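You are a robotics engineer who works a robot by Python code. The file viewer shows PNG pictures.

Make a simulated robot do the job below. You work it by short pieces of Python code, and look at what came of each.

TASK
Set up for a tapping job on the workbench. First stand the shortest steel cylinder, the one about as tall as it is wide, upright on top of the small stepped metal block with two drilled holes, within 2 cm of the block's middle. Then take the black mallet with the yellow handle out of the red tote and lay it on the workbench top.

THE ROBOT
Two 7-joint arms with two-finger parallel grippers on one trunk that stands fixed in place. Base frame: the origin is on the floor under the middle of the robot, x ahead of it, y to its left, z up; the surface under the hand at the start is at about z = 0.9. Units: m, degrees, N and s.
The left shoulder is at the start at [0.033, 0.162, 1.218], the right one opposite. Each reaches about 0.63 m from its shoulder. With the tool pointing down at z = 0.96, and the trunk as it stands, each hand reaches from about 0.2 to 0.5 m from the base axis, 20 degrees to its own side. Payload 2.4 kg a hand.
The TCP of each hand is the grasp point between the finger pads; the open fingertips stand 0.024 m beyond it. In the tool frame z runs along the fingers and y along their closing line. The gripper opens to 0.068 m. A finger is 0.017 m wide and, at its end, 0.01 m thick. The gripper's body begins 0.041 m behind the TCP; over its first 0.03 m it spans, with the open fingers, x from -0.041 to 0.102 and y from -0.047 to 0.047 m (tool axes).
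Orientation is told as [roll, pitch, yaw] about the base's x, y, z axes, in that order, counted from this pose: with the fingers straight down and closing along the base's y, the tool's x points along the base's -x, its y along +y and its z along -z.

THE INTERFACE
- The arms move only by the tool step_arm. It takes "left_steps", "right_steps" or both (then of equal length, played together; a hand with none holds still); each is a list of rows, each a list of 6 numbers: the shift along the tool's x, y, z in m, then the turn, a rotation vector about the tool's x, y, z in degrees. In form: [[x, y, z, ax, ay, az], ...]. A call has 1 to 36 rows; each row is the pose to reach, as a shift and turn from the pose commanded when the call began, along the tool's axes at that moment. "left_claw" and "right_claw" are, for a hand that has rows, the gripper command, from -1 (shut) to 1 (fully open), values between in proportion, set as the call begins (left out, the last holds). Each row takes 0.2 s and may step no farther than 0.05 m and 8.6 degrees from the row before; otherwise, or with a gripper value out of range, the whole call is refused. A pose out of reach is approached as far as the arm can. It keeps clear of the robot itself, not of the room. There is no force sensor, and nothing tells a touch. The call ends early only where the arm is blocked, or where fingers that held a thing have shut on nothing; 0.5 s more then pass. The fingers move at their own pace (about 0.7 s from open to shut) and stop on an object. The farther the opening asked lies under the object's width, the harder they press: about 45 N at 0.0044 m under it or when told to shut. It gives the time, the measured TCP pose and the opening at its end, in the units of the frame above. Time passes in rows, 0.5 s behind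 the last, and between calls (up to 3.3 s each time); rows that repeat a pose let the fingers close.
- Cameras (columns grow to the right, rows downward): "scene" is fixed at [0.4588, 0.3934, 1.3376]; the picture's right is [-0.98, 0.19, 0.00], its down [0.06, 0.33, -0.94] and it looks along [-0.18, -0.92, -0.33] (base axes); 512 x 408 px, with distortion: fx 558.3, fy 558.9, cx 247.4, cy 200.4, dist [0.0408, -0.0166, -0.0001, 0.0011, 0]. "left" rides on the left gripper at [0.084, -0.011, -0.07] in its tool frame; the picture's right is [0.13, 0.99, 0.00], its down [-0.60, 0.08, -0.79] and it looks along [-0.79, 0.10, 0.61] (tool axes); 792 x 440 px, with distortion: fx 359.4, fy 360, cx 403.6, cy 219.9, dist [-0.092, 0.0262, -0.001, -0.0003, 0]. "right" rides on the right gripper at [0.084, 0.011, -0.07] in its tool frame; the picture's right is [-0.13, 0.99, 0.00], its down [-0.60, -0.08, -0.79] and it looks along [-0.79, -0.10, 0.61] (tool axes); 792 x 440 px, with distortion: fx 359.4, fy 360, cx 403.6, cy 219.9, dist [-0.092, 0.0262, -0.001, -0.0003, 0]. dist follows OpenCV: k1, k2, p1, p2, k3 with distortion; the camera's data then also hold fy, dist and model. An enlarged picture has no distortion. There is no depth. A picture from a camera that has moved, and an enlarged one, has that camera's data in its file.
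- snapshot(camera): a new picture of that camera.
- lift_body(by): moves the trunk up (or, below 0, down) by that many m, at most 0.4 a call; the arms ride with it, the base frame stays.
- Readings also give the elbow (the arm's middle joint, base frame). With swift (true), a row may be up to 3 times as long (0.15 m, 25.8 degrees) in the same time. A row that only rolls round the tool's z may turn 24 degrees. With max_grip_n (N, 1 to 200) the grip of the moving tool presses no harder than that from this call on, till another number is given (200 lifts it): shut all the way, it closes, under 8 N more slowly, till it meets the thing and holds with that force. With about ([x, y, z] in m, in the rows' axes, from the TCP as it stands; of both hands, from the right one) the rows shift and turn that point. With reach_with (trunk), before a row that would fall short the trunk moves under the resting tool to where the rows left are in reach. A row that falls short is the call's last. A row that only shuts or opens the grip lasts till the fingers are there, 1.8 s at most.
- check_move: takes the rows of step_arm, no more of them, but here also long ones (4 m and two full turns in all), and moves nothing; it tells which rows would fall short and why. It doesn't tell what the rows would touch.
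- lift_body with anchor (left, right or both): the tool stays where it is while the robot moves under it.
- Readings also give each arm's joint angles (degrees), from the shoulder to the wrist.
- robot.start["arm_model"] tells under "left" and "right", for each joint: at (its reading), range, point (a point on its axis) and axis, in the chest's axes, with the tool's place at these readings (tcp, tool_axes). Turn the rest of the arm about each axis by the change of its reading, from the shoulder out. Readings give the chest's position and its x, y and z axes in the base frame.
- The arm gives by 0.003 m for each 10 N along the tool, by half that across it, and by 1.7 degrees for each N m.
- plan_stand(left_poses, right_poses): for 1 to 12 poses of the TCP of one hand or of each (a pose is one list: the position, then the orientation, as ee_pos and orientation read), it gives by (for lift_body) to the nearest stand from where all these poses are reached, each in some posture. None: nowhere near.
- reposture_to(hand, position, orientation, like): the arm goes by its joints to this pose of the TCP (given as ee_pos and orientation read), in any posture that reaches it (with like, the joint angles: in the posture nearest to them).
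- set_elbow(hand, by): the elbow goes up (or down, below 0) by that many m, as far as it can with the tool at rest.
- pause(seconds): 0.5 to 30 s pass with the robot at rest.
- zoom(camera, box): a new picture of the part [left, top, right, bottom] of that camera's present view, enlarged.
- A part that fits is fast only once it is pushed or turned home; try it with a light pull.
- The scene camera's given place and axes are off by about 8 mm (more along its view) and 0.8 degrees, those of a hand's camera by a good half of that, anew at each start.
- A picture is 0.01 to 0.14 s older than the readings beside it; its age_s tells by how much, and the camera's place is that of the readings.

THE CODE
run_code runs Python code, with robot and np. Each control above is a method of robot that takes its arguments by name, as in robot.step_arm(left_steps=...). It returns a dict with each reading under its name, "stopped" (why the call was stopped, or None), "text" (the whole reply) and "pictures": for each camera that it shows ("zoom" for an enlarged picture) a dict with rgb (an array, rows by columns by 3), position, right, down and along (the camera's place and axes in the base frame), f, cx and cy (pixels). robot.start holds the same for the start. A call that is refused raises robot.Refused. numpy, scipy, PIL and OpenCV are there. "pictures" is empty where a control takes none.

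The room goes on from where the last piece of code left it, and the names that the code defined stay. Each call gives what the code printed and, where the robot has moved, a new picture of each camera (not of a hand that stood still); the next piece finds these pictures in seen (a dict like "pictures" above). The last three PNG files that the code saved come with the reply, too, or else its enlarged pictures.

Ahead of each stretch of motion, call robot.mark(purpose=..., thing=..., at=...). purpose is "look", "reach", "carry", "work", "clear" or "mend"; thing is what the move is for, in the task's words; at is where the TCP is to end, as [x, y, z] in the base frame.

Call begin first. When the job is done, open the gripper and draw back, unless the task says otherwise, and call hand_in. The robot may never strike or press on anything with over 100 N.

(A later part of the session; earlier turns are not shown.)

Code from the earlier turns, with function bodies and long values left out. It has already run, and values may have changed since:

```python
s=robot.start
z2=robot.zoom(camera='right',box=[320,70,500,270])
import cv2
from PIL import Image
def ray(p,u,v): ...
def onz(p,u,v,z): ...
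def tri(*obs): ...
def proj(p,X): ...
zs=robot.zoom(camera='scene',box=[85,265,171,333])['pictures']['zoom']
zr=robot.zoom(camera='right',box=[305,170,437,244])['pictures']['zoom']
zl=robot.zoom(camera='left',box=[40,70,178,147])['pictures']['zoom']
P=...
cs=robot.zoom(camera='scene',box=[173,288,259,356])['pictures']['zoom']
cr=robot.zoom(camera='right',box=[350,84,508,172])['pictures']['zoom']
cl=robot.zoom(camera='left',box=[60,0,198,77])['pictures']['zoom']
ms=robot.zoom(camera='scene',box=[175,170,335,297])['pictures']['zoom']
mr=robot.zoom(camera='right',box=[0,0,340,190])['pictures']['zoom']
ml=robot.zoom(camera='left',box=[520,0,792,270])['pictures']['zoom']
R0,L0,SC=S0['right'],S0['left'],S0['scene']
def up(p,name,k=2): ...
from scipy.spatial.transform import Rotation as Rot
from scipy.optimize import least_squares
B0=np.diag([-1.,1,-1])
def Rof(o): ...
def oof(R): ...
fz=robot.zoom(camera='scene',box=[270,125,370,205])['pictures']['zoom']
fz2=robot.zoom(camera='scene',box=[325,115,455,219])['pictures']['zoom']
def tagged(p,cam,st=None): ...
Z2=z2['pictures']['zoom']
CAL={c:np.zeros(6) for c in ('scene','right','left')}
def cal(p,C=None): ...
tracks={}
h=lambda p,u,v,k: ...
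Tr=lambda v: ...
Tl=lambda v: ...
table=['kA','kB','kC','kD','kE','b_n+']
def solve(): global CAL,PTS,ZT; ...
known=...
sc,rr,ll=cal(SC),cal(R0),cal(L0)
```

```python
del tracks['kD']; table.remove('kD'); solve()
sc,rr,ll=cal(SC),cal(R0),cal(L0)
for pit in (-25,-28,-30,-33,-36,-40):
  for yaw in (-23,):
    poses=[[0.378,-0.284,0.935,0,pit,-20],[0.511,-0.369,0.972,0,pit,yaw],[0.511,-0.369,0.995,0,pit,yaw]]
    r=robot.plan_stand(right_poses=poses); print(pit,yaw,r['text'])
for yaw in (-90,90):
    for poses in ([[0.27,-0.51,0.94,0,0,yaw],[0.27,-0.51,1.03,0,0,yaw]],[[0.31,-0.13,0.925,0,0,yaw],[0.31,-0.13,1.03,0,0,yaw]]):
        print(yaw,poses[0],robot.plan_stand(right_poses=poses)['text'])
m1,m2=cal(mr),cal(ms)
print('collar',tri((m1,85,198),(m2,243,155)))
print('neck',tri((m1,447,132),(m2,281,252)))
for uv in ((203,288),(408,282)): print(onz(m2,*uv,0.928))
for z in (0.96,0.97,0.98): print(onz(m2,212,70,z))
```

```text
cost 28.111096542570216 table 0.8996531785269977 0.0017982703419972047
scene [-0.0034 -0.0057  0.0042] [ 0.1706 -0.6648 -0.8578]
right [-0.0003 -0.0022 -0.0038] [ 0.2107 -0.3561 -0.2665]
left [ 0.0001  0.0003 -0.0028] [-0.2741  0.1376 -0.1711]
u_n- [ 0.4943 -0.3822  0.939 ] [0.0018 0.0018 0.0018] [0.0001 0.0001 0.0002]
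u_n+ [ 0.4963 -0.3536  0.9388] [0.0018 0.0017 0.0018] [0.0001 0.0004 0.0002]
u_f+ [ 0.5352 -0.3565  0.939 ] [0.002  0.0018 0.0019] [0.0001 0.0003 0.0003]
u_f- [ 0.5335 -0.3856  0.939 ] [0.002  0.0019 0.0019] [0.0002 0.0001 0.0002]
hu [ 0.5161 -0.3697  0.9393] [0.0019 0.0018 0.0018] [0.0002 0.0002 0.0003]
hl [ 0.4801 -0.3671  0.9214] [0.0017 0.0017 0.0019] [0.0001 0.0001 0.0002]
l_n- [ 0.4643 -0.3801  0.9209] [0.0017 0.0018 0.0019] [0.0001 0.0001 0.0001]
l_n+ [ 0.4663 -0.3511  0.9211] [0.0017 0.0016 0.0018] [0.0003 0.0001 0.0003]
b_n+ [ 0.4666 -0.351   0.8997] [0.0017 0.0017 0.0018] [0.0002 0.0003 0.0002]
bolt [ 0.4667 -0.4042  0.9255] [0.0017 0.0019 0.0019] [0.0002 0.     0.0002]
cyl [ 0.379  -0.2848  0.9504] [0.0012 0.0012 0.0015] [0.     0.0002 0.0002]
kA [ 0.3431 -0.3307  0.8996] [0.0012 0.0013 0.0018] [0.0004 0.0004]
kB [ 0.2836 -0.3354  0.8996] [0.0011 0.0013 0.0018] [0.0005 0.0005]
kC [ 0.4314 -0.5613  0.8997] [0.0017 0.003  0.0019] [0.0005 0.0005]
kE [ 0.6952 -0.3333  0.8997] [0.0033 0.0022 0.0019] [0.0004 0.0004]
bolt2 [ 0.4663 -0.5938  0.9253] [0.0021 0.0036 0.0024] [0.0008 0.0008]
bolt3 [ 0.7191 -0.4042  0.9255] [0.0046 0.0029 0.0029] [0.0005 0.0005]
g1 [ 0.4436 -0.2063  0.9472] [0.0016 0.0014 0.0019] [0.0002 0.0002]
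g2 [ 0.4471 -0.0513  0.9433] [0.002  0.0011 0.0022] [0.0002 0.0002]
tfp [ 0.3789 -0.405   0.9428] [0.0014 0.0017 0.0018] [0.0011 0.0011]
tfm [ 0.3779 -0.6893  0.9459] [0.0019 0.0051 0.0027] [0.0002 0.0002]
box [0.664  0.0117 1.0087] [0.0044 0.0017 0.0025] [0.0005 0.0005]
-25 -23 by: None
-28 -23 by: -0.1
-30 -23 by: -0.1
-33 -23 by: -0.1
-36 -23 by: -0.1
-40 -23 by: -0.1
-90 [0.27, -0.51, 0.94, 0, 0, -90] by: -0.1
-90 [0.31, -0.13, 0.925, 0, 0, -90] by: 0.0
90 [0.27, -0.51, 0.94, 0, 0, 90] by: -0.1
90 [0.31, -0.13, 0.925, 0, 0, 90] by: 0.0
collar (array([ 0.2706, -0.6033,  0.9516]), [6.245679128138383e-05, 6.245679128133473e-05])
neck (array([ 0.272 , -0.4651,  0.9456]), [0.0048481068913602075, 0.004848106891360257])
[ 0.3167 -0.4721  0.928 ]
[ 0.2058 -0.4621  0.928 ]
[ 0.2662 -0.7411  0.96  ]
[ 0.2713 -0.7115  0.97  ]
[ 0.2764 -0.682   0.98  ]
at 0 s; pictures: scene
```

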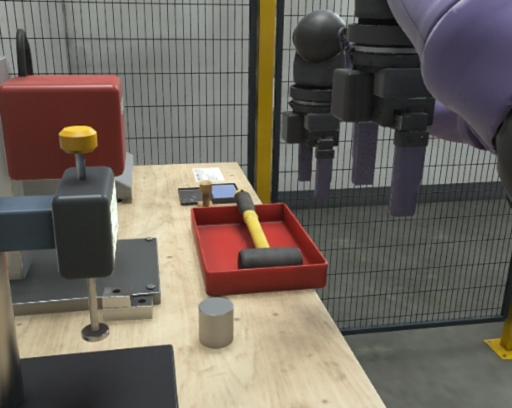

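```python
from scipy.spatial.transform import Slerp
from scipy.ndimage import gaussian_filter1d
CMD={}
def sync(r,hand='right'): CMD[hand]=(np.array(r[hand+'_ee_pos'],float),Rof(r[hand+'_orientation']))
def plan(wps,hand='right',vmax=0.04,wmax=7.0,blend=0.015,nmin=2):
    p0,Rc=CMD[hand]
    ps=[p0]+[np.array(w[0],float) for w in wps]; Rs=Rot.from_matrix([Rc]+[Rof(w[1]) for w in wps])
    L=[0]
    for i in range(1,len(ps)):
        L.append(L[-1]+max(np.linalg.norm(ps[i]-ps[i-1]),np.degrees((Rs[i-1].inv()*Rs[i]).magnitude())/wmax*vmax,1e-5))
    L=np.array(L);N=600;u=np.linspace(0,L[-1],N)
    Pp=np.stack([np.interp(u,L,[p[k] for p in ps]) for k in range(3)],1)
    RV=(Rs[0].inv()*Slerp(L,Rs)(np.clip(u,0,L[-1]))).as_rotvec()
    D=np.c_[Pp,RV]
    if len(wps)>1 and blend:
        ext=np.r_[2*D[0]-D[:0:-1],D,2*D[-1]-D[-2::-1]]
        D=gaussian_filter1d(ext,blend/L[-1]*N,axis=0)[N-1:2*N-1]
    n=max(nmin,int(np.ceil(L[-1]/vmax))+2)
    while True:
        w=np.minimum(np.minimum(np.arange(1,n+1),np.arange(n,0,-1)),3.);w/=w.sum()
        if w.max()*L[-1]<=vmax*1.001:break
        n+=1
    t=np.cumsum(w)*L[-1]
    Q=np.stack([np.interp(t,u,D[:,k]) for k in range(6)],1)
    rows=np.c_[(Q[:,:3]-p0)@Rc,np.degrees(Q[:,3:])]
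    return rows.tolist(),Q[:,:3],(ps[-1],Rs[-1].as_matrix())
def show(r,hand='right'):
    print('t',r['time'],'stopped',r['stopped'],r[hand+'_ee_pos'],r[hand+'_orientation'],'w',r[hand+'_grip_width'],'q',r[hand+'_joint angles'],'elbow',r[hand+'_elbow'],'chest',r['chest position'])
def go(wps,hand='right',claw=None,extra={},**k):
    rows,Q,end=plan(wps,hand,**k)
    a={hand+'_steps':rows}
    if claw is not None:a[hand+'_claw']=claw
    r=robot.step_arm(**a,**extra)
    if r['stopped']: print(r['text']); sync(r,hand)
    else: CMD[hand]=end
    show(r,hand); return r
def chk(wps,hand='right',**k):
    rows,Q,end=plan(wps,hand,**k); r=robot.check_move(**{hand+'_steps':rows}); print(len(rows),r['text']); return r
OG=[0,-30,-22]; zg=Rof(OG)[:,2]
G=np.array([0.379,-0.2848,0.932]); PRE=G-0.07*zg
robot.mark(purpose='reach',thing='shortest steel cylinder',at=G.tolist())
r=robot.lift_body(by=-0.1); print(r['text']); sync(r); sync(r,'left')
c=chk([(PRE,OG)])
c=chk([(PRE,OG),(G,OG),(G+[0,0,.065],OG),([.51,-.369,.995],OG),([.51,-.369,.97],OG)])
```

```text
time: 1.8
left_ee_pos: [0.2766, -0.0193, 1.1176]
left_orientation: [0.1, 0.0, -0.1]
left_grip_width: 0.0679
left_joint angles: [108.8, 10.0, -63.3, 100.4, 109.6, -115.1, 97.8]
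left_elbow: [0.2735, 0.1809, 1.1826]
right_ee_pos: [0.2489, -0.2883, 1.0353]
right_orientation: [0.0, 0.1, 0.1]
right_grip_width: 0.0677
right_joint angles: [45.8, 88.0, -15.7, 127.4, 104.1, -110.3, 40.8]
right_elbow: [0.07, -0.4024, 1.1224]
trunk travel left (down, up): [-0.331, 0.518]
chest position: [0.0289, -0.0014, 1.1188]
chest axes: [[0.995, 0.0002, -0.1003], [0.0, 1.0, 0.0021], [0.1003, -0.0021, 0.995]]
8 every row is in reach
16 every row is in reach
at 2 s; pictures: scene, right, left
```

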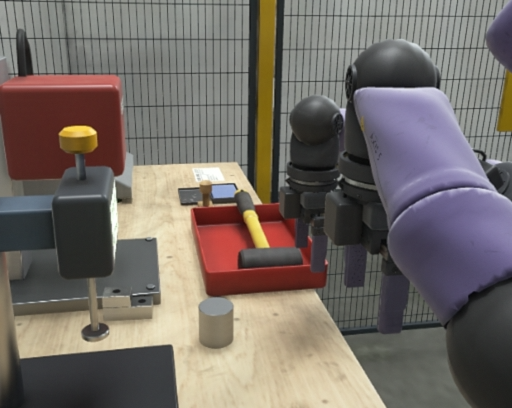

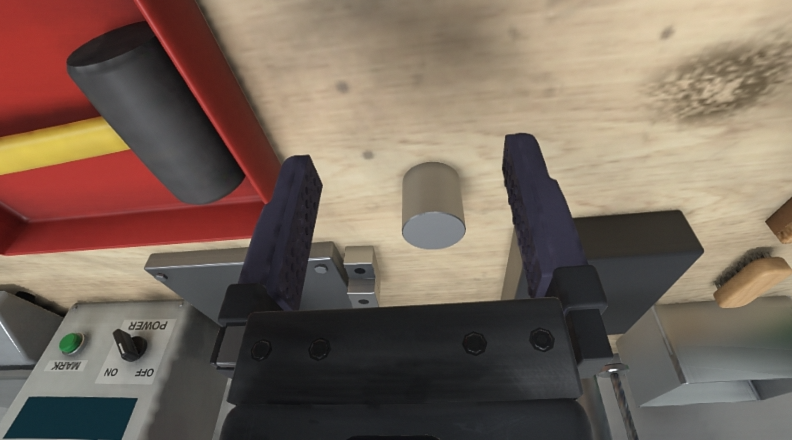

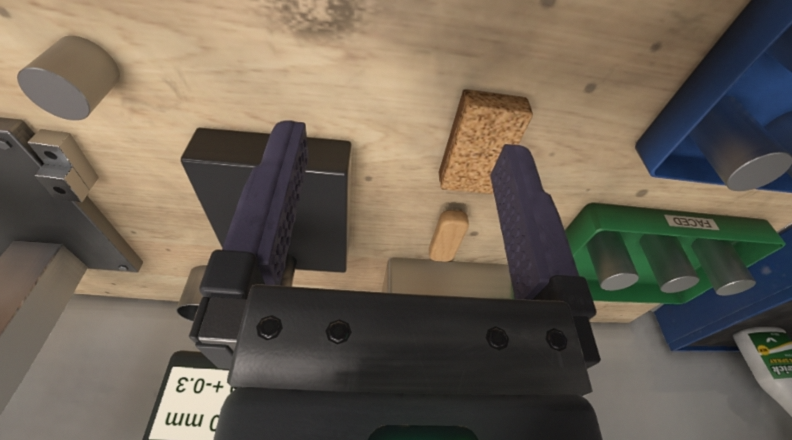

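```python
R1=seen['right'];R1['cam']='right';L1=seen['left'];L1['cam']='left'
def zm(cam,box):
    p=robot.zoom(camera=cam,box=box)['pictures']['zoom'];p['cam']=cam;return p
def overlay(p,pts,name,circles=()):
    im=np.ascontiguousarray(p['rgb']).copy();q=cal(p)
    for X in pts:
        u,v=proj(q,X)[0]
        if abs(u)<5000 and abs(v)<5000: cv2.drawMarker(im,(int(round(u)),int(round(v))),(0,255,0),cv2.MARKER_CROSS,9,1)
    for c,rad in circles:
        a=np.linspace(0,2*np.pi,60);uv=proj(q,np.array(c)+rad*np.c_[np.cos(a),np.sin(a),0*a])
        for u,v in uv: cv2.circle(im,(int(round(u)),int(round(v))),1,(255,0,255),-1)
    Image.fromarray(im).save(name)
r1=zm('right',[250,150,550,317]); l1=zm('left',[0,110,170,205]); l1c=zm('left',[0,30,170,125])
cy=PTS['cyl'];circ=[(cy,.024),([cy[0],cy[1],ZT],.024)]
for p,n in ((r1,'a.png'),(l1,'b.png'),(l1c,'c.png')): overlay(p,PTS.values(),n,circ)
```

```text
at 2 s; pictures: a.png, b.png, c.png
```

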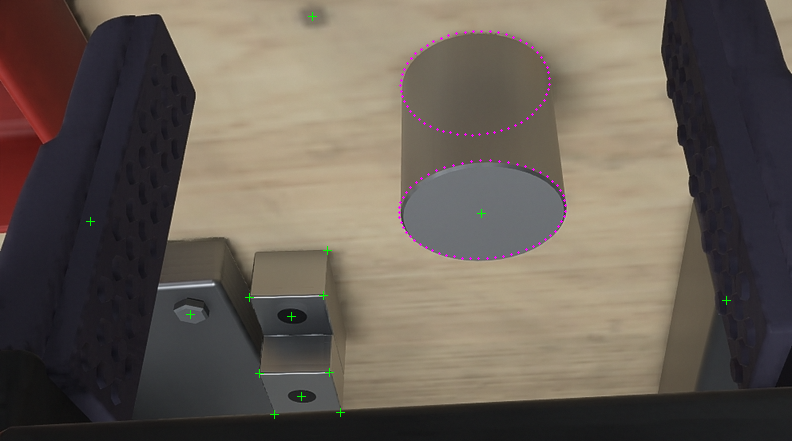

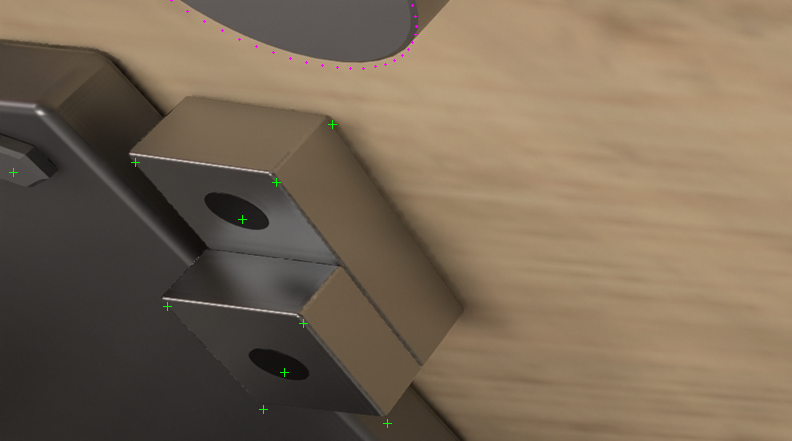

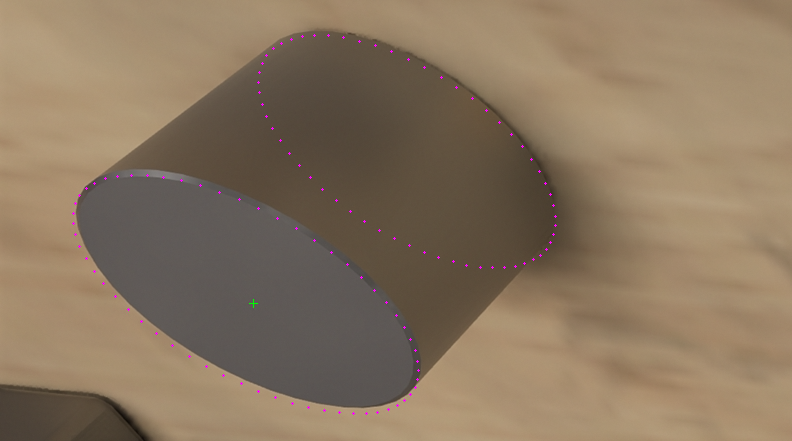

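```python
for n,uv in {'hl':(292,316),'hu':(302,396),'l_n-':(250,297),'l_n+':(325,294.5),'u_n-':(259,374),'u_n+':(331,371.5),'b_n+':(328,250),'cyl':(483,212.5),'kA':(313,17)}.items(): tracks[n].append((r1,*uv))
for n,uv in {'hl':(237,211),'hu':(278.5,364),'l_n-':(130,153),'l_n+':(272,174),'u_n-':(163,297),'u_n+':(299,315),'b_n+':(328,116),'u_f+':(383,415)}.items(): tracks[n].append((l1,*uv))
solve()
cy=PTS['cyl'];G=np.array([cy[0],cy[1],ZT+0.032]);PRE=G-0.065*zg
print(G)
assert np.linalg.norm(G-[0.379,-0.2848,0.932])<0.005
robot.mark(purpose='reach',thing='shortest steel cylinder',at=G.tolist())
r=go([(PRE,OG),(G,OG)],vmax=0.03,blend=0.01)
a=zm('scene',[150,250,310,377])
```

```text
cost 55.99251856229949 table 0.898789794397753 0.0011279820227595163
scene [-0.0035 -0.0056  0.0044] [ 0.1432 -0.6439 -1.0237]
right [-0.0012 -0.0025 -0.0034] [ 0.3451 -0.2507 -0.2636]
left [ 0.0006  0.0017 -0.0031] [ 0.0598  0.2389 -0.2799]
u_n- [ 0.4938 -0.3823  0.9378] [0.0015 0.0013 0.0012] [0.0001 0.0006 0.0002 0.0003 0.001 ]
u_n+ [ 0.4957 -0.3534  0.9378] [0.0014 0.0012 0.0012] [0.0003 0.0004 0.0003 0.0005 0.0007]
u_f+ [ 0.5349 -0.3567  0.9375] [0.0016 0.0014 0.0013] [0.0002 0.0005 0.0005 0.0009]
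u_f- [ 0.5334 -0.3856  0.9378] [0.0017 0.0015 0.0015] [0.0004 0.0004 0.0002]
hu [ 0.5154 -0.3695  0.9383] [0.0015 0.0013 0.0012] [0.0002 0.0006 0.0004 0.0004 0.0009]
hl [ 0.4794 -0.367   0.9204] [0.0014 0.0012 0.0012] [0.0001 0.0005 0.0002 0.0003 0.0008]
l_n- [ 0.4637 -0.3801  0.92  ] [0.0014 0.0012 0.0012] [0.0001 0.0007 0.0001 0.0002 0.0008]
l_n+ [ 0.4656 -0.3509  0.9202] [0.0014 0.0012 0.0012] [0.0004 0.0006 0.0002 0.0005 0.0006]
b_n+ [ 0.4657 -0.3508  0.8988] [0.0014 0.0012 0.0011] [0.0001 0.0004 0.0003 0.0005 0.0009]
bolt [ 0.4664 -0.4044  0.9245] [0.0015 0.0015 0.0015] [0.0005 0.0005 0.0001]
cyl [ 0.3786 -0.2849  0.9496] [0.0011 0.0009 0.0011] [0.0002 0.0005 0.0003 0.0002]
kA [ 0.3428 -0.3309  0.8988] [0.0011 0.0009 0.0011] [0.0003 0.0006 0.0005]
kB [ 0.283  -0.3358  0.8988] [0.001  0.001  0.0012] [0.0005 0.0005]
kC [ 0.4308 -0.561   0.8988] [0.0016 0.002  0.0012] [0.0005 0.0005]
kE [ 0.6941 -0.3325  0.8987] [0.0027 0.0018 0.0012] [0.0003 0.0003]
bolt2 [ 0.4659 -0.5936  0.9241] [0.0019 0.0027 0.0019] [0.0009 0.0009]
bolt3 [ 0.7209 -0.4044  0.9225] [0.004  0.0024 0.0024] [0.0005 0.0005]
g1 [ 0.443  -0.2058  0.9467] [0.0014 0.0013 0.0016] [0.0002 0.0002]
g2 [ 0.447  -0.0507  0.9416] [0.0019 0.001  0.0019] [0. 0.]
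tfp [ 0.3784 -0.4053  0.9419] [0.0013 0.0013 0.0015] [0.0011 0.0011]
tfm [ 0.3776 -0.6889  0.9449] [0.0018 0.0039 0.0023] [0.0003 0.0003]
box [0.665  0.0132 1.0064] [0.0037 0.0016 0.0021] [0.001 0.001]
[ 0.3786 -0.2849  0.9308]
t 4.8 stopped None [0.3755, -0.2843, 0.9318] [0.0, -29.9, -22.2] w 0.0677 q [36.2, 67.7, -30.5, 122.1, 47.8, -87.6, 61.8] elbow [0.1185, -0.3789, 1.0396] chest [0.0289, -0.0026, 1.1184]
at 5 s; pictures: scene, right, 040_zoom.png
```

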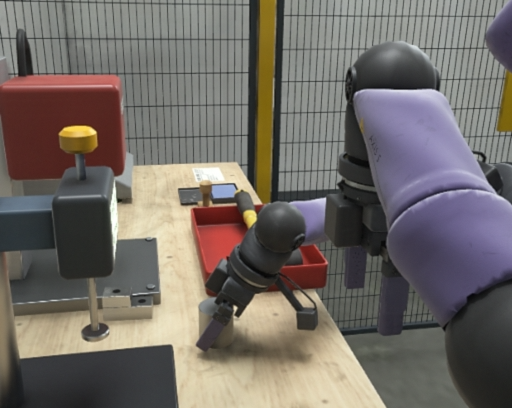

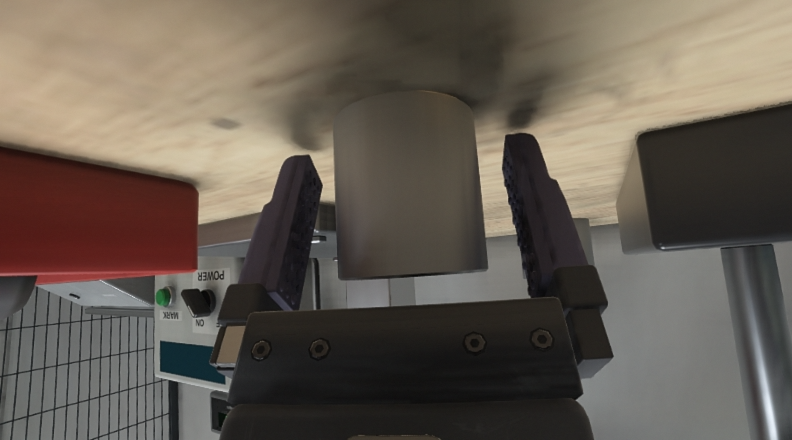

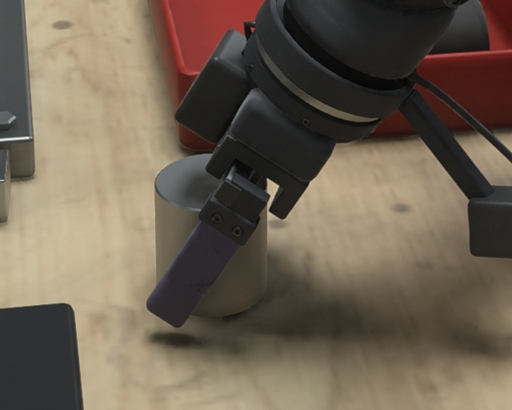

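```python
sn=robot.snapshot(camera='right');print(sn['text'])
R2=sn['pictures']['right'];R2['cam']='right'
print(R2['position'],r['pictures']['right']['position'] if 'right' in r['pictures'] else None)
T=lambda r,v:np.array(r['right_ee_pos'])+Rof(r['right_orientation'])@np.array(v)
tips=[T(r,[sx*.0085,sy,.024]) for sx in(-1,1) for sy in (-.034,.034,.044)]+[T(r,[0,.044,0])]
circ=[(cy,.024),([cy[0],cy[1],ZT],.024)]
overlay(R2,tips,'a.png',circ)
a=zm('scene',[173,288,259,356]);overlay(a,tips,'b.png',circ)
```

```text
taken
[ 0.2802 -0.2332  0.9509] None
at 5 s; pictures: a.png, b.png
```

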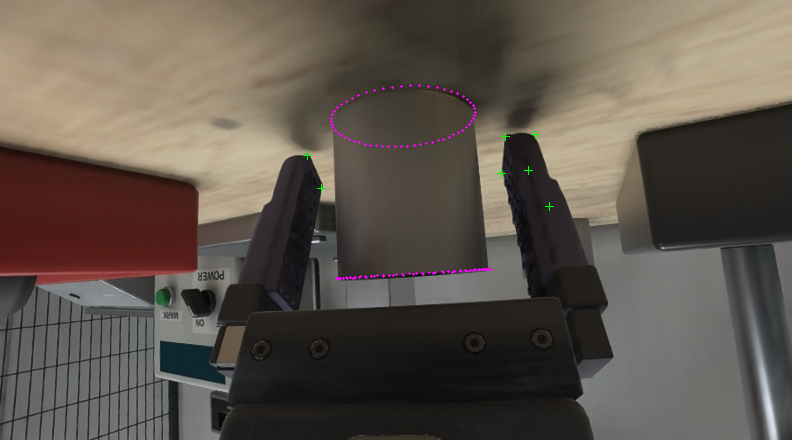

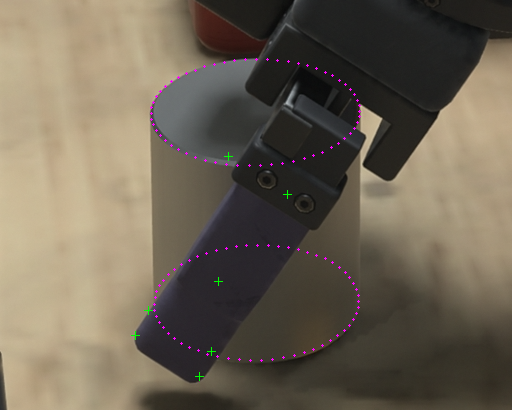

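```python
sync(r)
rg=robot.step_arm(right_steps=[[0]*6],right_claw=-1);show(rg)
a=zm('scene',[173,288,259,356]);overlay(a,[],'b.png',circ)
```

```text
t 5.9 stopped None [0.3758, -0.2848, 0.9318] [0.0, -29.9, -22.2] w 0.0475 q [36.1, 67.7, -30.5, 122.1, 47.8, -87.6, 61.8] elbow [0.1185, -0.3789, 1.0396] chest [0.0292, -0.003, 1.1184]
at 6 s; pictures: scene, right, b.png
```

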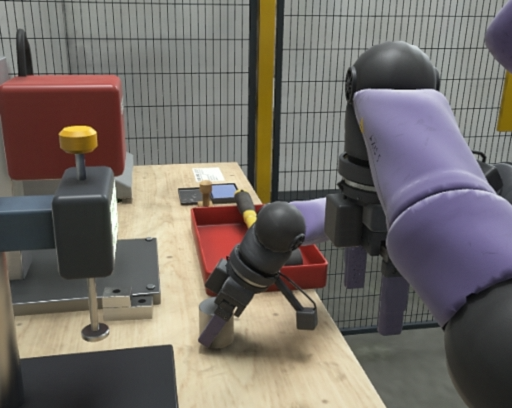

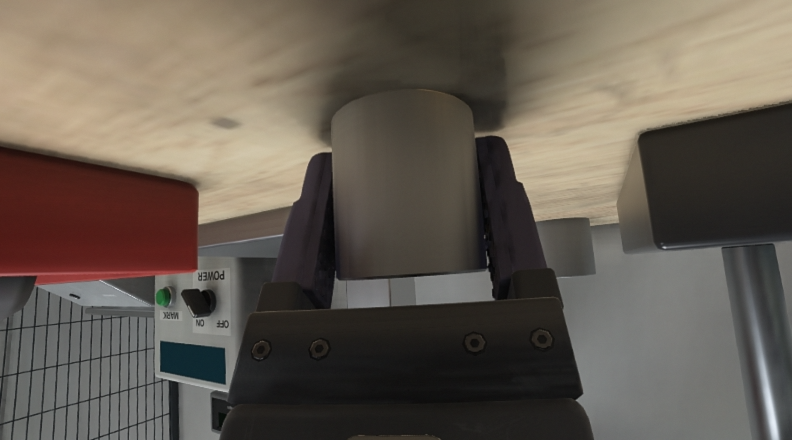

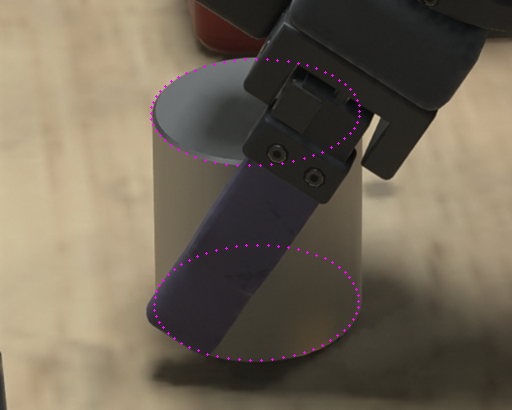

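```python
RG=seen['right'];RG['cam']='right'
g0=CMD['right'][0].copy();O1=list(oof(CMD['right'][1]))
PL=np.array([0.507,-0.3683,0.9708])
robot.mark(purpose='carry',thing='shortest steel cylinder onto the stepped metal block',at=PL.tolist())
r=go([(g0+[0.003,-0.002,0.066],O1),(PL+[-0.012,0.007,0.027],O1),(PL+[0,0,0.013],O1)],vmax=0.028,blend=0.012)
a=zm('scene',[75,245,161,313]);b=zm('right',[250,20,560,192])
```

```text
t 9.2 stopped None [0.508, -0.3677, 0.9856] [-0.1, -30.0, -22.0] w 0.0475 q [70.8, 45.9, -35.5, 64.2, 44.2, -84.6, 23.3] elbow [0.2127, -0.3245, 1.0626] chest [0.0306, -0.0031, 1.1195]
at 9 s; pictures: scene, right, 048_zoom.png, 049_zoom.png
```

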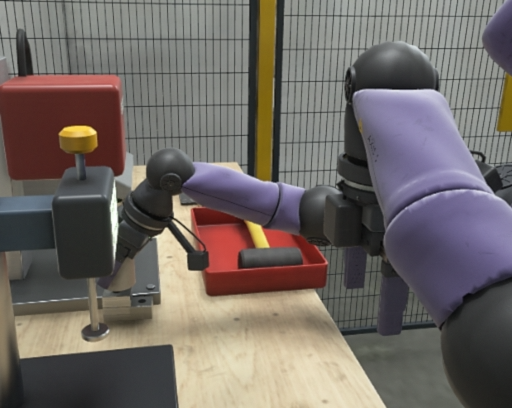

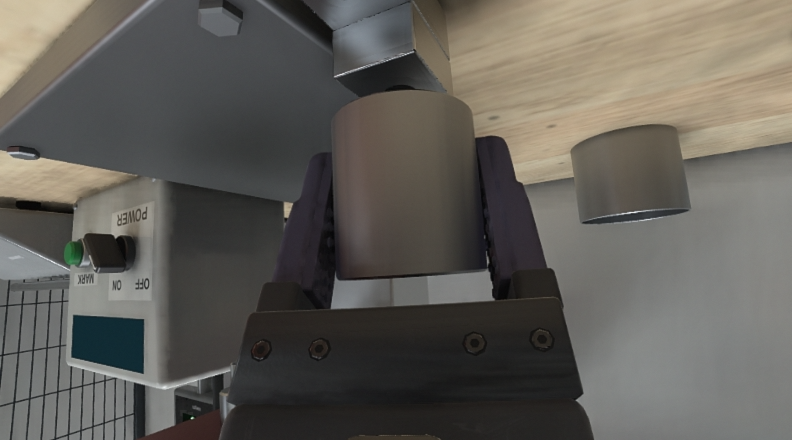

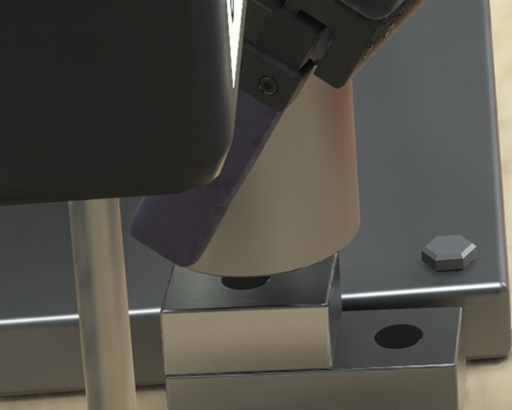

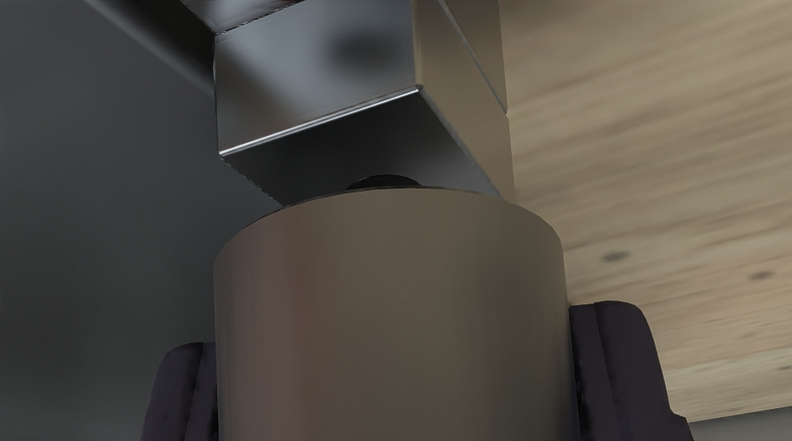

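```python
d=np.array(r['right_ee_pos'])-np.array(rg['right_ee_pos'])
cb=np.array([0.3783,-0.2855,ZT])+d;print('cyl bottom predicted',cb)
blk=[PTS[k] for k in ('u_n-','u_n+','u_f+','u_f-','hu','hl','l_n-','l_n+','bolt')]
overlay(a,blk,'a.png',[(cb,.024)]);overlay(b,blk,'b.png',[(cb,.024)])
print('u_n-',tri((cal(b),219,154),(cal(zs),277,130),(cal(zr),308,290)))
print('u_n+',tri((cal(b),420,89),(cal(zs),267,186),(cal(zr),447,286)))
mid=np.mean([PTS[k] for k in ('u_f+','u_f-','l_n-','l_n+')],0);print('mid',mid,'step',np.mean(blk[:4],0))
```

```text
cyl bottom predicted [ 0.5105 -0.3684  0.9526]
u_n- (array([ 0.4937, -0.3833,  0.9382]), [0.0016072597975673427, 0.0007068723694456502, 0.0010431197476792004])
u_n+ (array([ 0.496 , -0.3549,  0.938 ]), [0.0016953761783244988, 0.0006445216918882237, 0.0011782137351204751])
mid [ 0.4994 -0.3683  0.9288] step [ 0.5144 -0.3695  0.9377]
at 9 s; pictures: a.png, b.png
```

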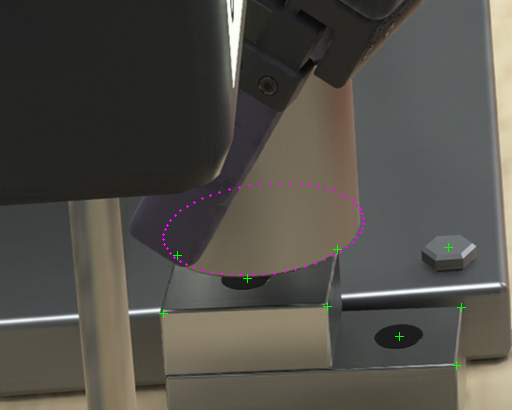

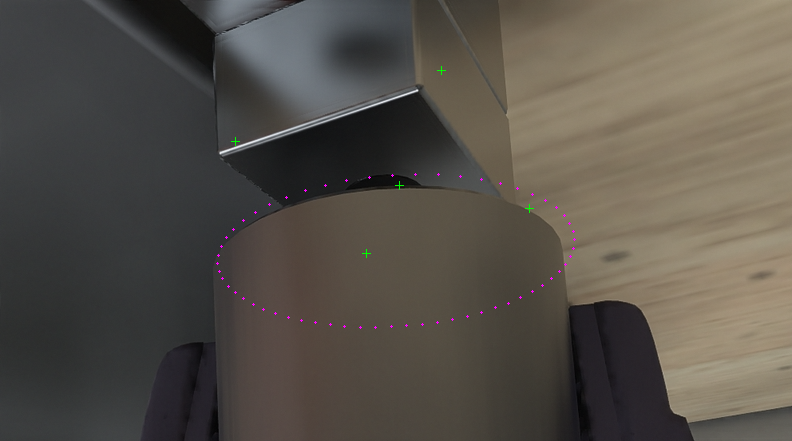

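```python
tg=CMD['right'][0]+[-0.0015,-0.0015,-0.0152]
robot.mark(purpose='carry',thing='shortest steel cylinder onto the stepped metal block',at=tg.tolist())
r=go([(tg,O1)],vmax=0.006)
a=zm('scene',[75,255,161,323]);b=zm('right',[250,20,560,192])
```

```text
t 10.5 stopped None [0.5063, -0.3701, 0.9706] [0.1, -30.0, -22.1] w 0.0475 q [68.5, 46.3, -35.2, 64.1, 44.3, -82.4, 23.3] elbow [0.2109, -0.3269, 1.0543] chest [0.0298, -0.0023, 1.1178]
at 11 s; pictures: scene, right, 052_zoom.png, 053_zoom.png
```

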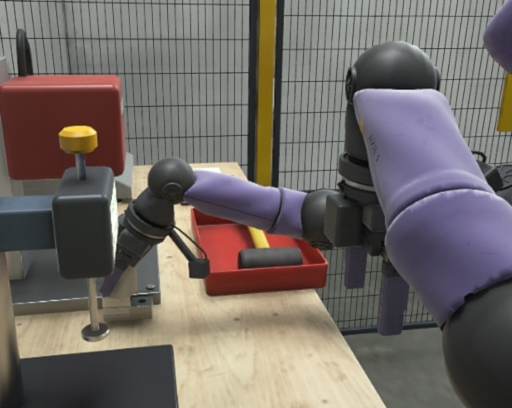

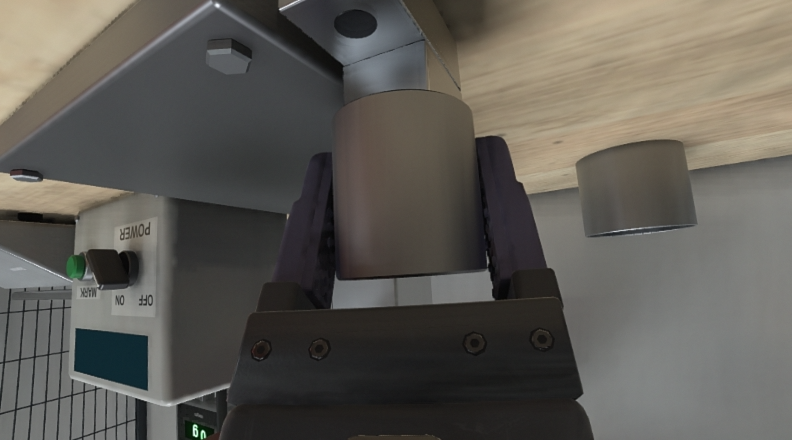

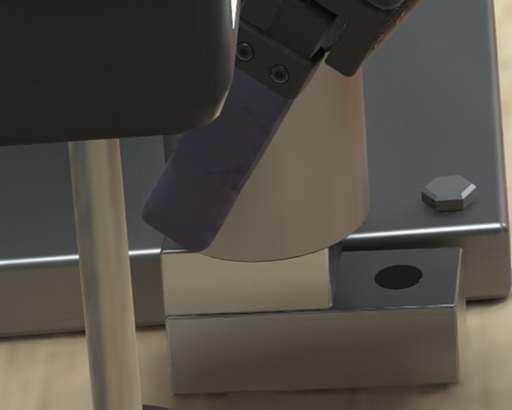

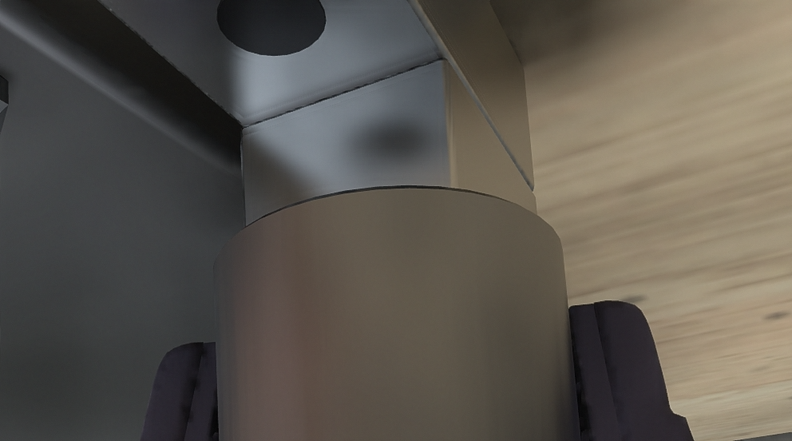

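```python
BACK=CMD['right'][0]-0.07*zg
robot.mark(purpose='clear',thing='shortest steel cylinder',at=BACK.tolist())
r=robot.step_arm(right_steps=[[0]*6],right_claw=1);show(r)
a=zm('scene',[75,255,161,323]);overlay(a,[],'a.png')
im=Image.fromarray(R1['rgb'][:270,:320]);im.resize((1280,1080),Image.LANCZOS).save('b.png')
```

```text
t 11.3 stopped None [0.5071, -0.3698, 0.971] [0.1, -29.7, -22.1] w 0.0676 q [68.4, 46.1, -35.2, 63.8, 44.3, -82.2, 23.1] elbow [0.2111, -0.3249, 1.0572] chest [0.0293, -0.0019, 1.1178]
at 11 s; pictures: scene, right, a.png, b.png
```

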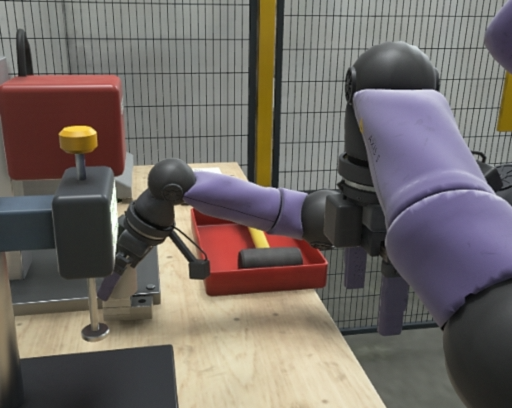

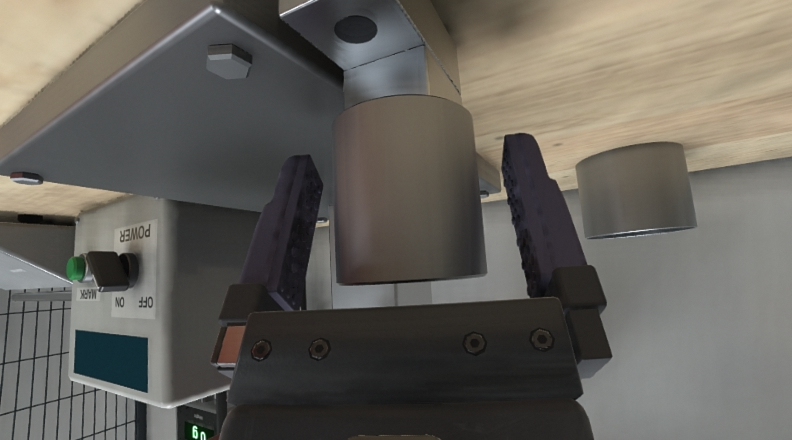

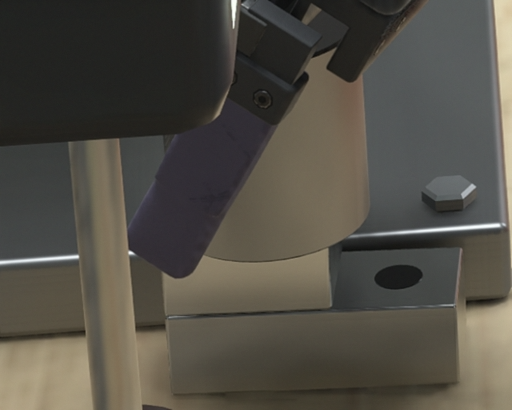

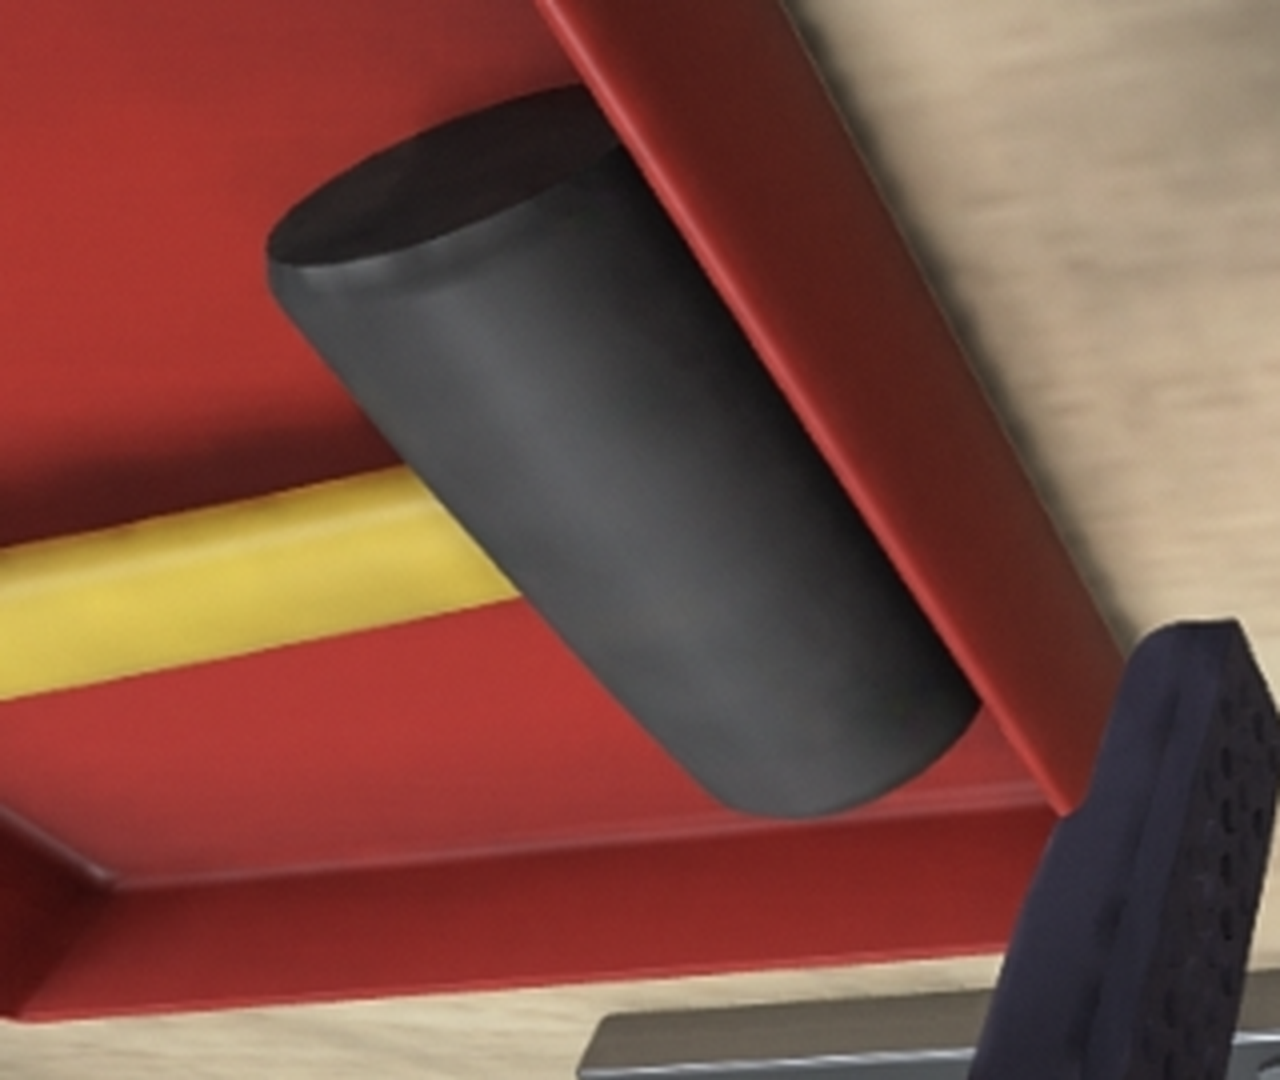

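```python
def fitcyl(obs,axis,x0):
    rays=[ray(cal(p),u,v) for p,u,v in obs]
    def geom(x):
        if axis=='y': c=np.array([x[0],-0.5,x[1]]);d=np.array([x[2],1,x[3]])
        else: c=np.array([0.265,x[0],x[1]]);d=np.array([1,x[2],x[3]])
        return c,d/np.linalg.norm(d)
    def res(x):
        c,d=geom(x);return [abs((o-c)@np.cross(d,r))/np.linalg.norm(np.cross(d,r))-x[4] for o,r in rays]
    o=least_squares(res,x0);print(geom(o.x),o.x[4],o.fun);return geom(o.x)
hc,hd=fitcyl([h(R1,0,548,4),h(R1,400,466,4),h(R1,0,700,4),h(R1,520,597,4),(mr,100,160),(mr,425,98),(mr,135,228),(mr,466,166),(ms,228,172),(ms,258,251),(ms,267,165),(ms,303,249)],'y',[.268,.935,0,-.12,.013])
ec,ed=fitcyl([h(R1,300,325,4),h(R1,690,770,4),(mr,372,0),(mr,525,255),(mr,650,205),(ms,225,254),(ms,390,249)],'x',[-.45,.928,0,0,.025])
for n,uv in dict(nearP=(487,300),nearM=(350,109),farP=(103,330),farM=(53,124)).items(): print(n,onz(cal(ms),*uv,0.943))
print('cork',[onz(cal(L1),*uv,ZT) for uv in ((463,90),(530,97))])
for yaw in (-90,90):
    c=chk([(BACK,O1),([.27,-.5,1.02],[0,0,yaw]),([.268,-.5,.935],[0,0,yaw]),([.268,-.5,1.02],[0,0,yaw])],vmax=0.05,wmax=8.5)
```

```text
(array([ 0.2704, -0.5   ,  0.9392]), array([-0.0039,  0.9942, -0.1071])) 0.011417184476080517 [ 0.0006  0.0002 -0.001  -0.0005 -0.0007 -0.0007  0.0007  0.0006 -0.
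  0.0001  0.0003  0.0004]
(array([ 0.265 , -0.4369,  0.9326]), array([0.9994, 0.0057, 0.0329])) 0.025816304219370933 [ 0.0003 -0.0006 -0.0001  0.0003 -0.      0.0003 -0.0001]
nearP [ 0.1806 -0.4038  0.943 ]
nearM [ 0.1808 -0.696   0.943 ]
farP [ 0.3779 -0.4     0.943 ]
farM [ 0.3773 -0.6952  0.943 ]
cork [array([0.3668, 0.0488, 0.8988]), array([0.3644, 0.1129, 0.8988])]
16 every row is in reach
21 every row is in reach
at 11 s; pictures: scene
```

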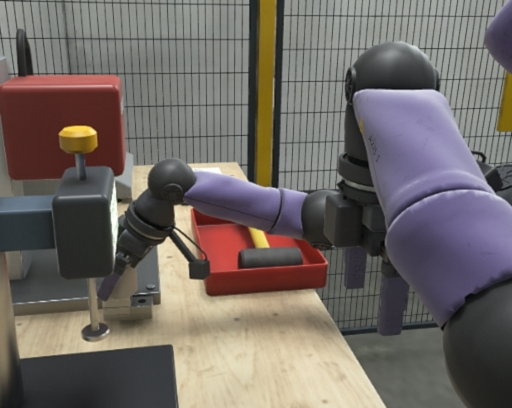

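```python
OM=[0,-8,-90];zm_=Rof(OM)[:,2]
GM=np.array([0.2704,-0.495,0.937]);PM=GM-0.065*zm_
OL=[0,0,-90];LAY=np.array([0.32,-0.135,0.923])
W1=[(BACK,O1),([0.41,-0.375,1.06],[0,-22,-38]),([0.29,-0.475,1.045],[0,-9,-85]),(PM,OM)]
c=chk(W1+[(GM,OM),(GM+[0,0,.07],OM),([.31,-.3,1.0],OM),([.32,-.14,.975],OM),(LAY,OL)],vmax=0.05,wmax=8.5)
if 'every row is in reach' in c['text']:
    rows,Q,end=plan(W1,vmax=0.032,blend=0.012);print(Q)
    robot.mark(purpose='reach',thing='black mallet with the yellow handle',at=GM.tolist())
    r=go(W1,vmax=0.032,blend=0.012)
    a=zm('scene',[75,245,175,325])
```

```text
24 every row is in reach
[[ 0.5008 -0.3679  0.9773]
 [ 0.4915 -0.3642  0.9947]
 [ 0.4771 -0.3591  1.0201]
 [ 0.457  -0.3614  1.0369]
 [ 0.4335 -0.3682  1.0485]
 [ 0.4111 -0.3761  1.0579]
 [ 0.3937 -0.3886  1.0579]
 [ 0.3774 -0.4022  1.0559]
 [ 0.3611 -0.4157  1.0539]
 [ 0.3449 -0.4293  1.0519]
 [ 0.3286 -0.4428  1.0498]
 [ 0.3123 -0.4564  1.0478]
 [ 0.2962 -0.4697  1.0448]
 [ 0.2825 -0.4792  1.0279]
 [ 0.2744 -0.4837  1.0103]
 [ 0.2704 -0.486   1.0014]]
t 15.6 stopped None [0.2736, -0.4865, 1.0007] [0.2, -8.3, -90.0] w 0.0676 q [61.3, 93.5, -45.9, 84.1, 82.7, -98.4, 80.0] elbow [0.0582, -0.4023, 1.1317] chest [0.0283, -0.0035, 1.1188]
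at 16 s; pictures: scene, right, 063_zoom.png
```

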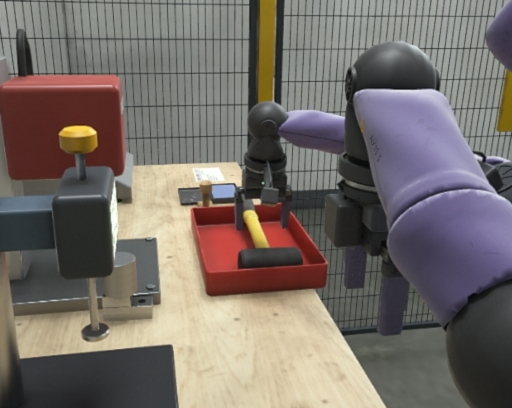

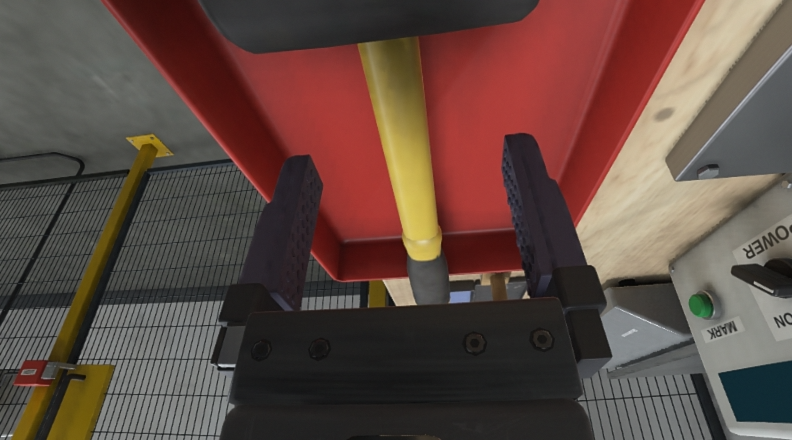

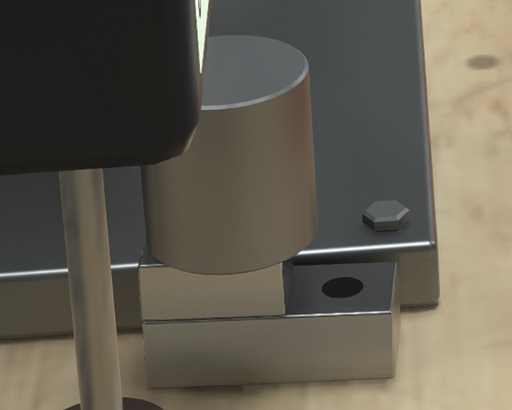

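```python
R3=seen['right'];R3['cam']='right'
m3=zm('right',[130,20,700,337])
rgb=m3['rgb'].astype(int)
mask=(rgb[...,1]>0.68*rgb[...,0])&(rgb[...,2]<0.72*rgb[...,1])&(rgb[...,0]>60)
obs=[]
for v in (60,110,160,210,260):
    xs=np.where(mask[v,280:480])[0]+280; print(v,xs.min(),xs.max()); obs+=[(m3,xs.min()-.5,v),(m3,xs.max()+.5,v)]
hc,hd=fitcyl(obs+[h(R1,0,548,4),h(R1,400,466,4),h(R1,0,700,4),h(R1,520,597,4),(mr,100,160),(mr,425,98),(mr,135,228),(mr,466,166),(ms,228,172),(ms,258,251),(ms,267,165),(ms,303,249)],'y',[.268,.935,0,-.12,.013])
ax=[hc+hd*(y+.5)/hd[1] for y in (-.465,-.5,-.55,-.6,-.65,-.7,-.72,-.74,-.76)]
overlay(m3,ax,'a.png');overlay(ms,ax,'b.png')
```

```text
60 322 395
110 334 402
160 346 408
210 358 414
260 370 420
(array([ 0.2697, -0.5   ,  0.9402]), array([-0.0083,  0.9949, -0.1003])) 0.011170001015681311 [-0.0001 -0.0012 -0.     -0.0008  0.0002 -0.0007  0.0004 -0.0005  0.0006
 -0.0002  0.0007  0.0002 -0.0007 -0.0002 -0.0006 -0.0009  0.0011  0.0012
  0.0006  0.0013  0.0001 -0.0005]
at 16 s; pictures: a.png, b.png
```

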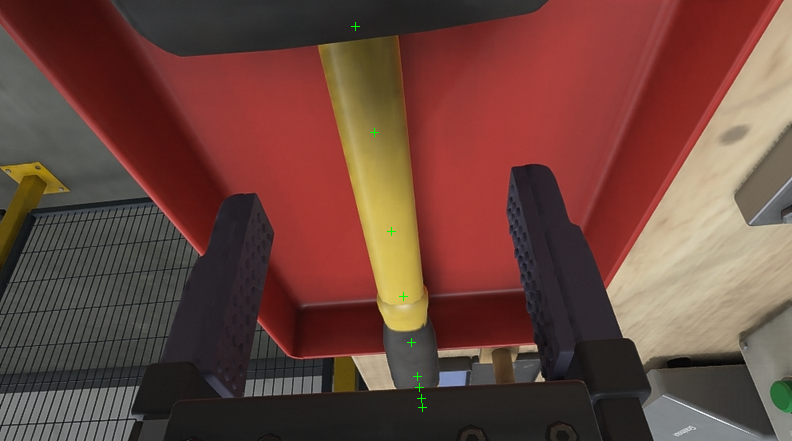

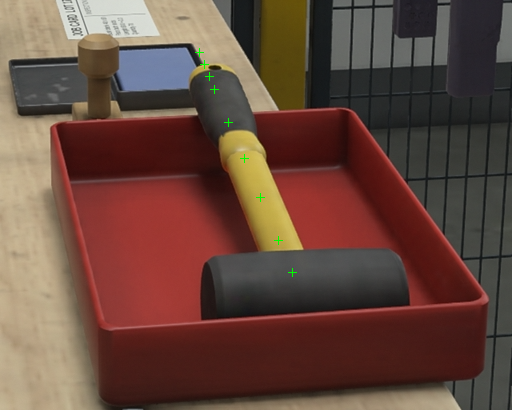

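```python
sync(r)
OM=[0,-8,-89.7]
GM=np.array([0.2696,-0.495,0.937])
robot.mark(purpose='reach',thing='black mallet with the yellow handle',at=GM.tolist())
r=go([(GM,OM)],vmax=0.025)
if not r['stopped']:
    rm=robot.step_arm(right_steps=[[0]*6],right_claw=-1);show(rm)
a=zm('scene',[175,170,335,297])
```

```text
t 17.0 stopped None [0.2688, -0.4965, 0.9351] [-0.1, -7.7, -89.6] w 0.0676 q [53.5, 95.1, -55.5, 83.1, 86.5, -81.5, 79.6] elbow [0.056, -0.4013, 1.1273] chest [0.0283, -0.0035, 1.1188]
t 17.9 stopped None [0.2692, -0.4965, 0.935] [-0.2, -7.5, -89.6] w 0.0225 q [53.5, 95.0, -55.4, 82.9, 86.6, -81.7, 79.4] elbow [0.056, -0.4013, 1.1273] chest [0.0283, -0.0035, 1.118]
at 18 s; pictures: scene, right, 068_zoom.png
```

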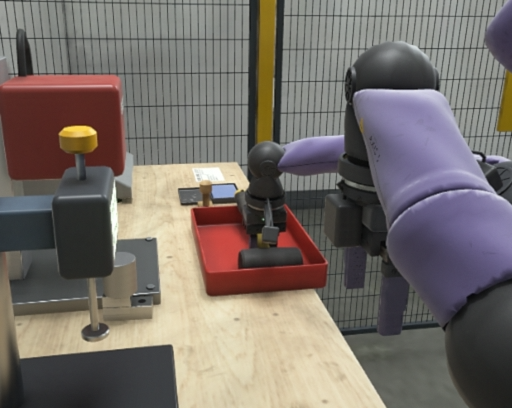

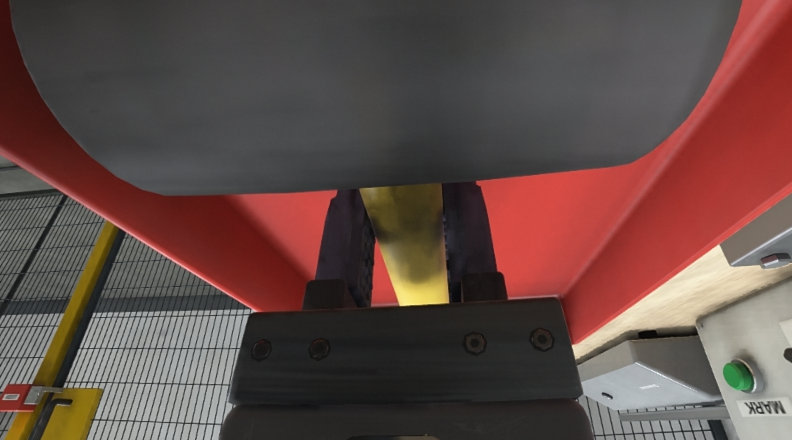

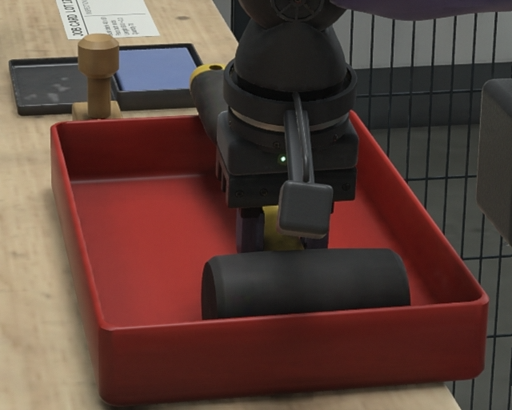

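```python
RM=seen['right'];RM['cam']='right'
LAY=np.array([0.32,-0.13,0.921])
robot.mark(purpose='carry',thing='black mallet out of the red tote onto the workbench top',at=LAY.tolist())
r=go([(GM+[0,-0.002,0.075],OM)],vmax=0.025)
a=zm('scene',[175,150,335,277])
W2=[([0.30,-0.34,1.012],OM),([0.32,-0.15,0.99],OM),([0.32,-0.13,0.96],[0,-5,-89.7])]
c=chk(W2+[(LAY,[0,0,-89.7])],vmax=0.03)
```

```text
t 19.6 stopped None [0.2668, -0.4981, 1.0131] [-0.2, -7.6, -89.6] w 0.0226 q [61.3, 93.0, -42.6, 80.5, 81.7, -101.6, 76.2] elbow [0.0598, -0.402, 1.1297] chest [0.0285, -0.0049, 1.1181]
17 every row is in reach
at 20 s; pictures: scene, right, 071_zoom.png
```

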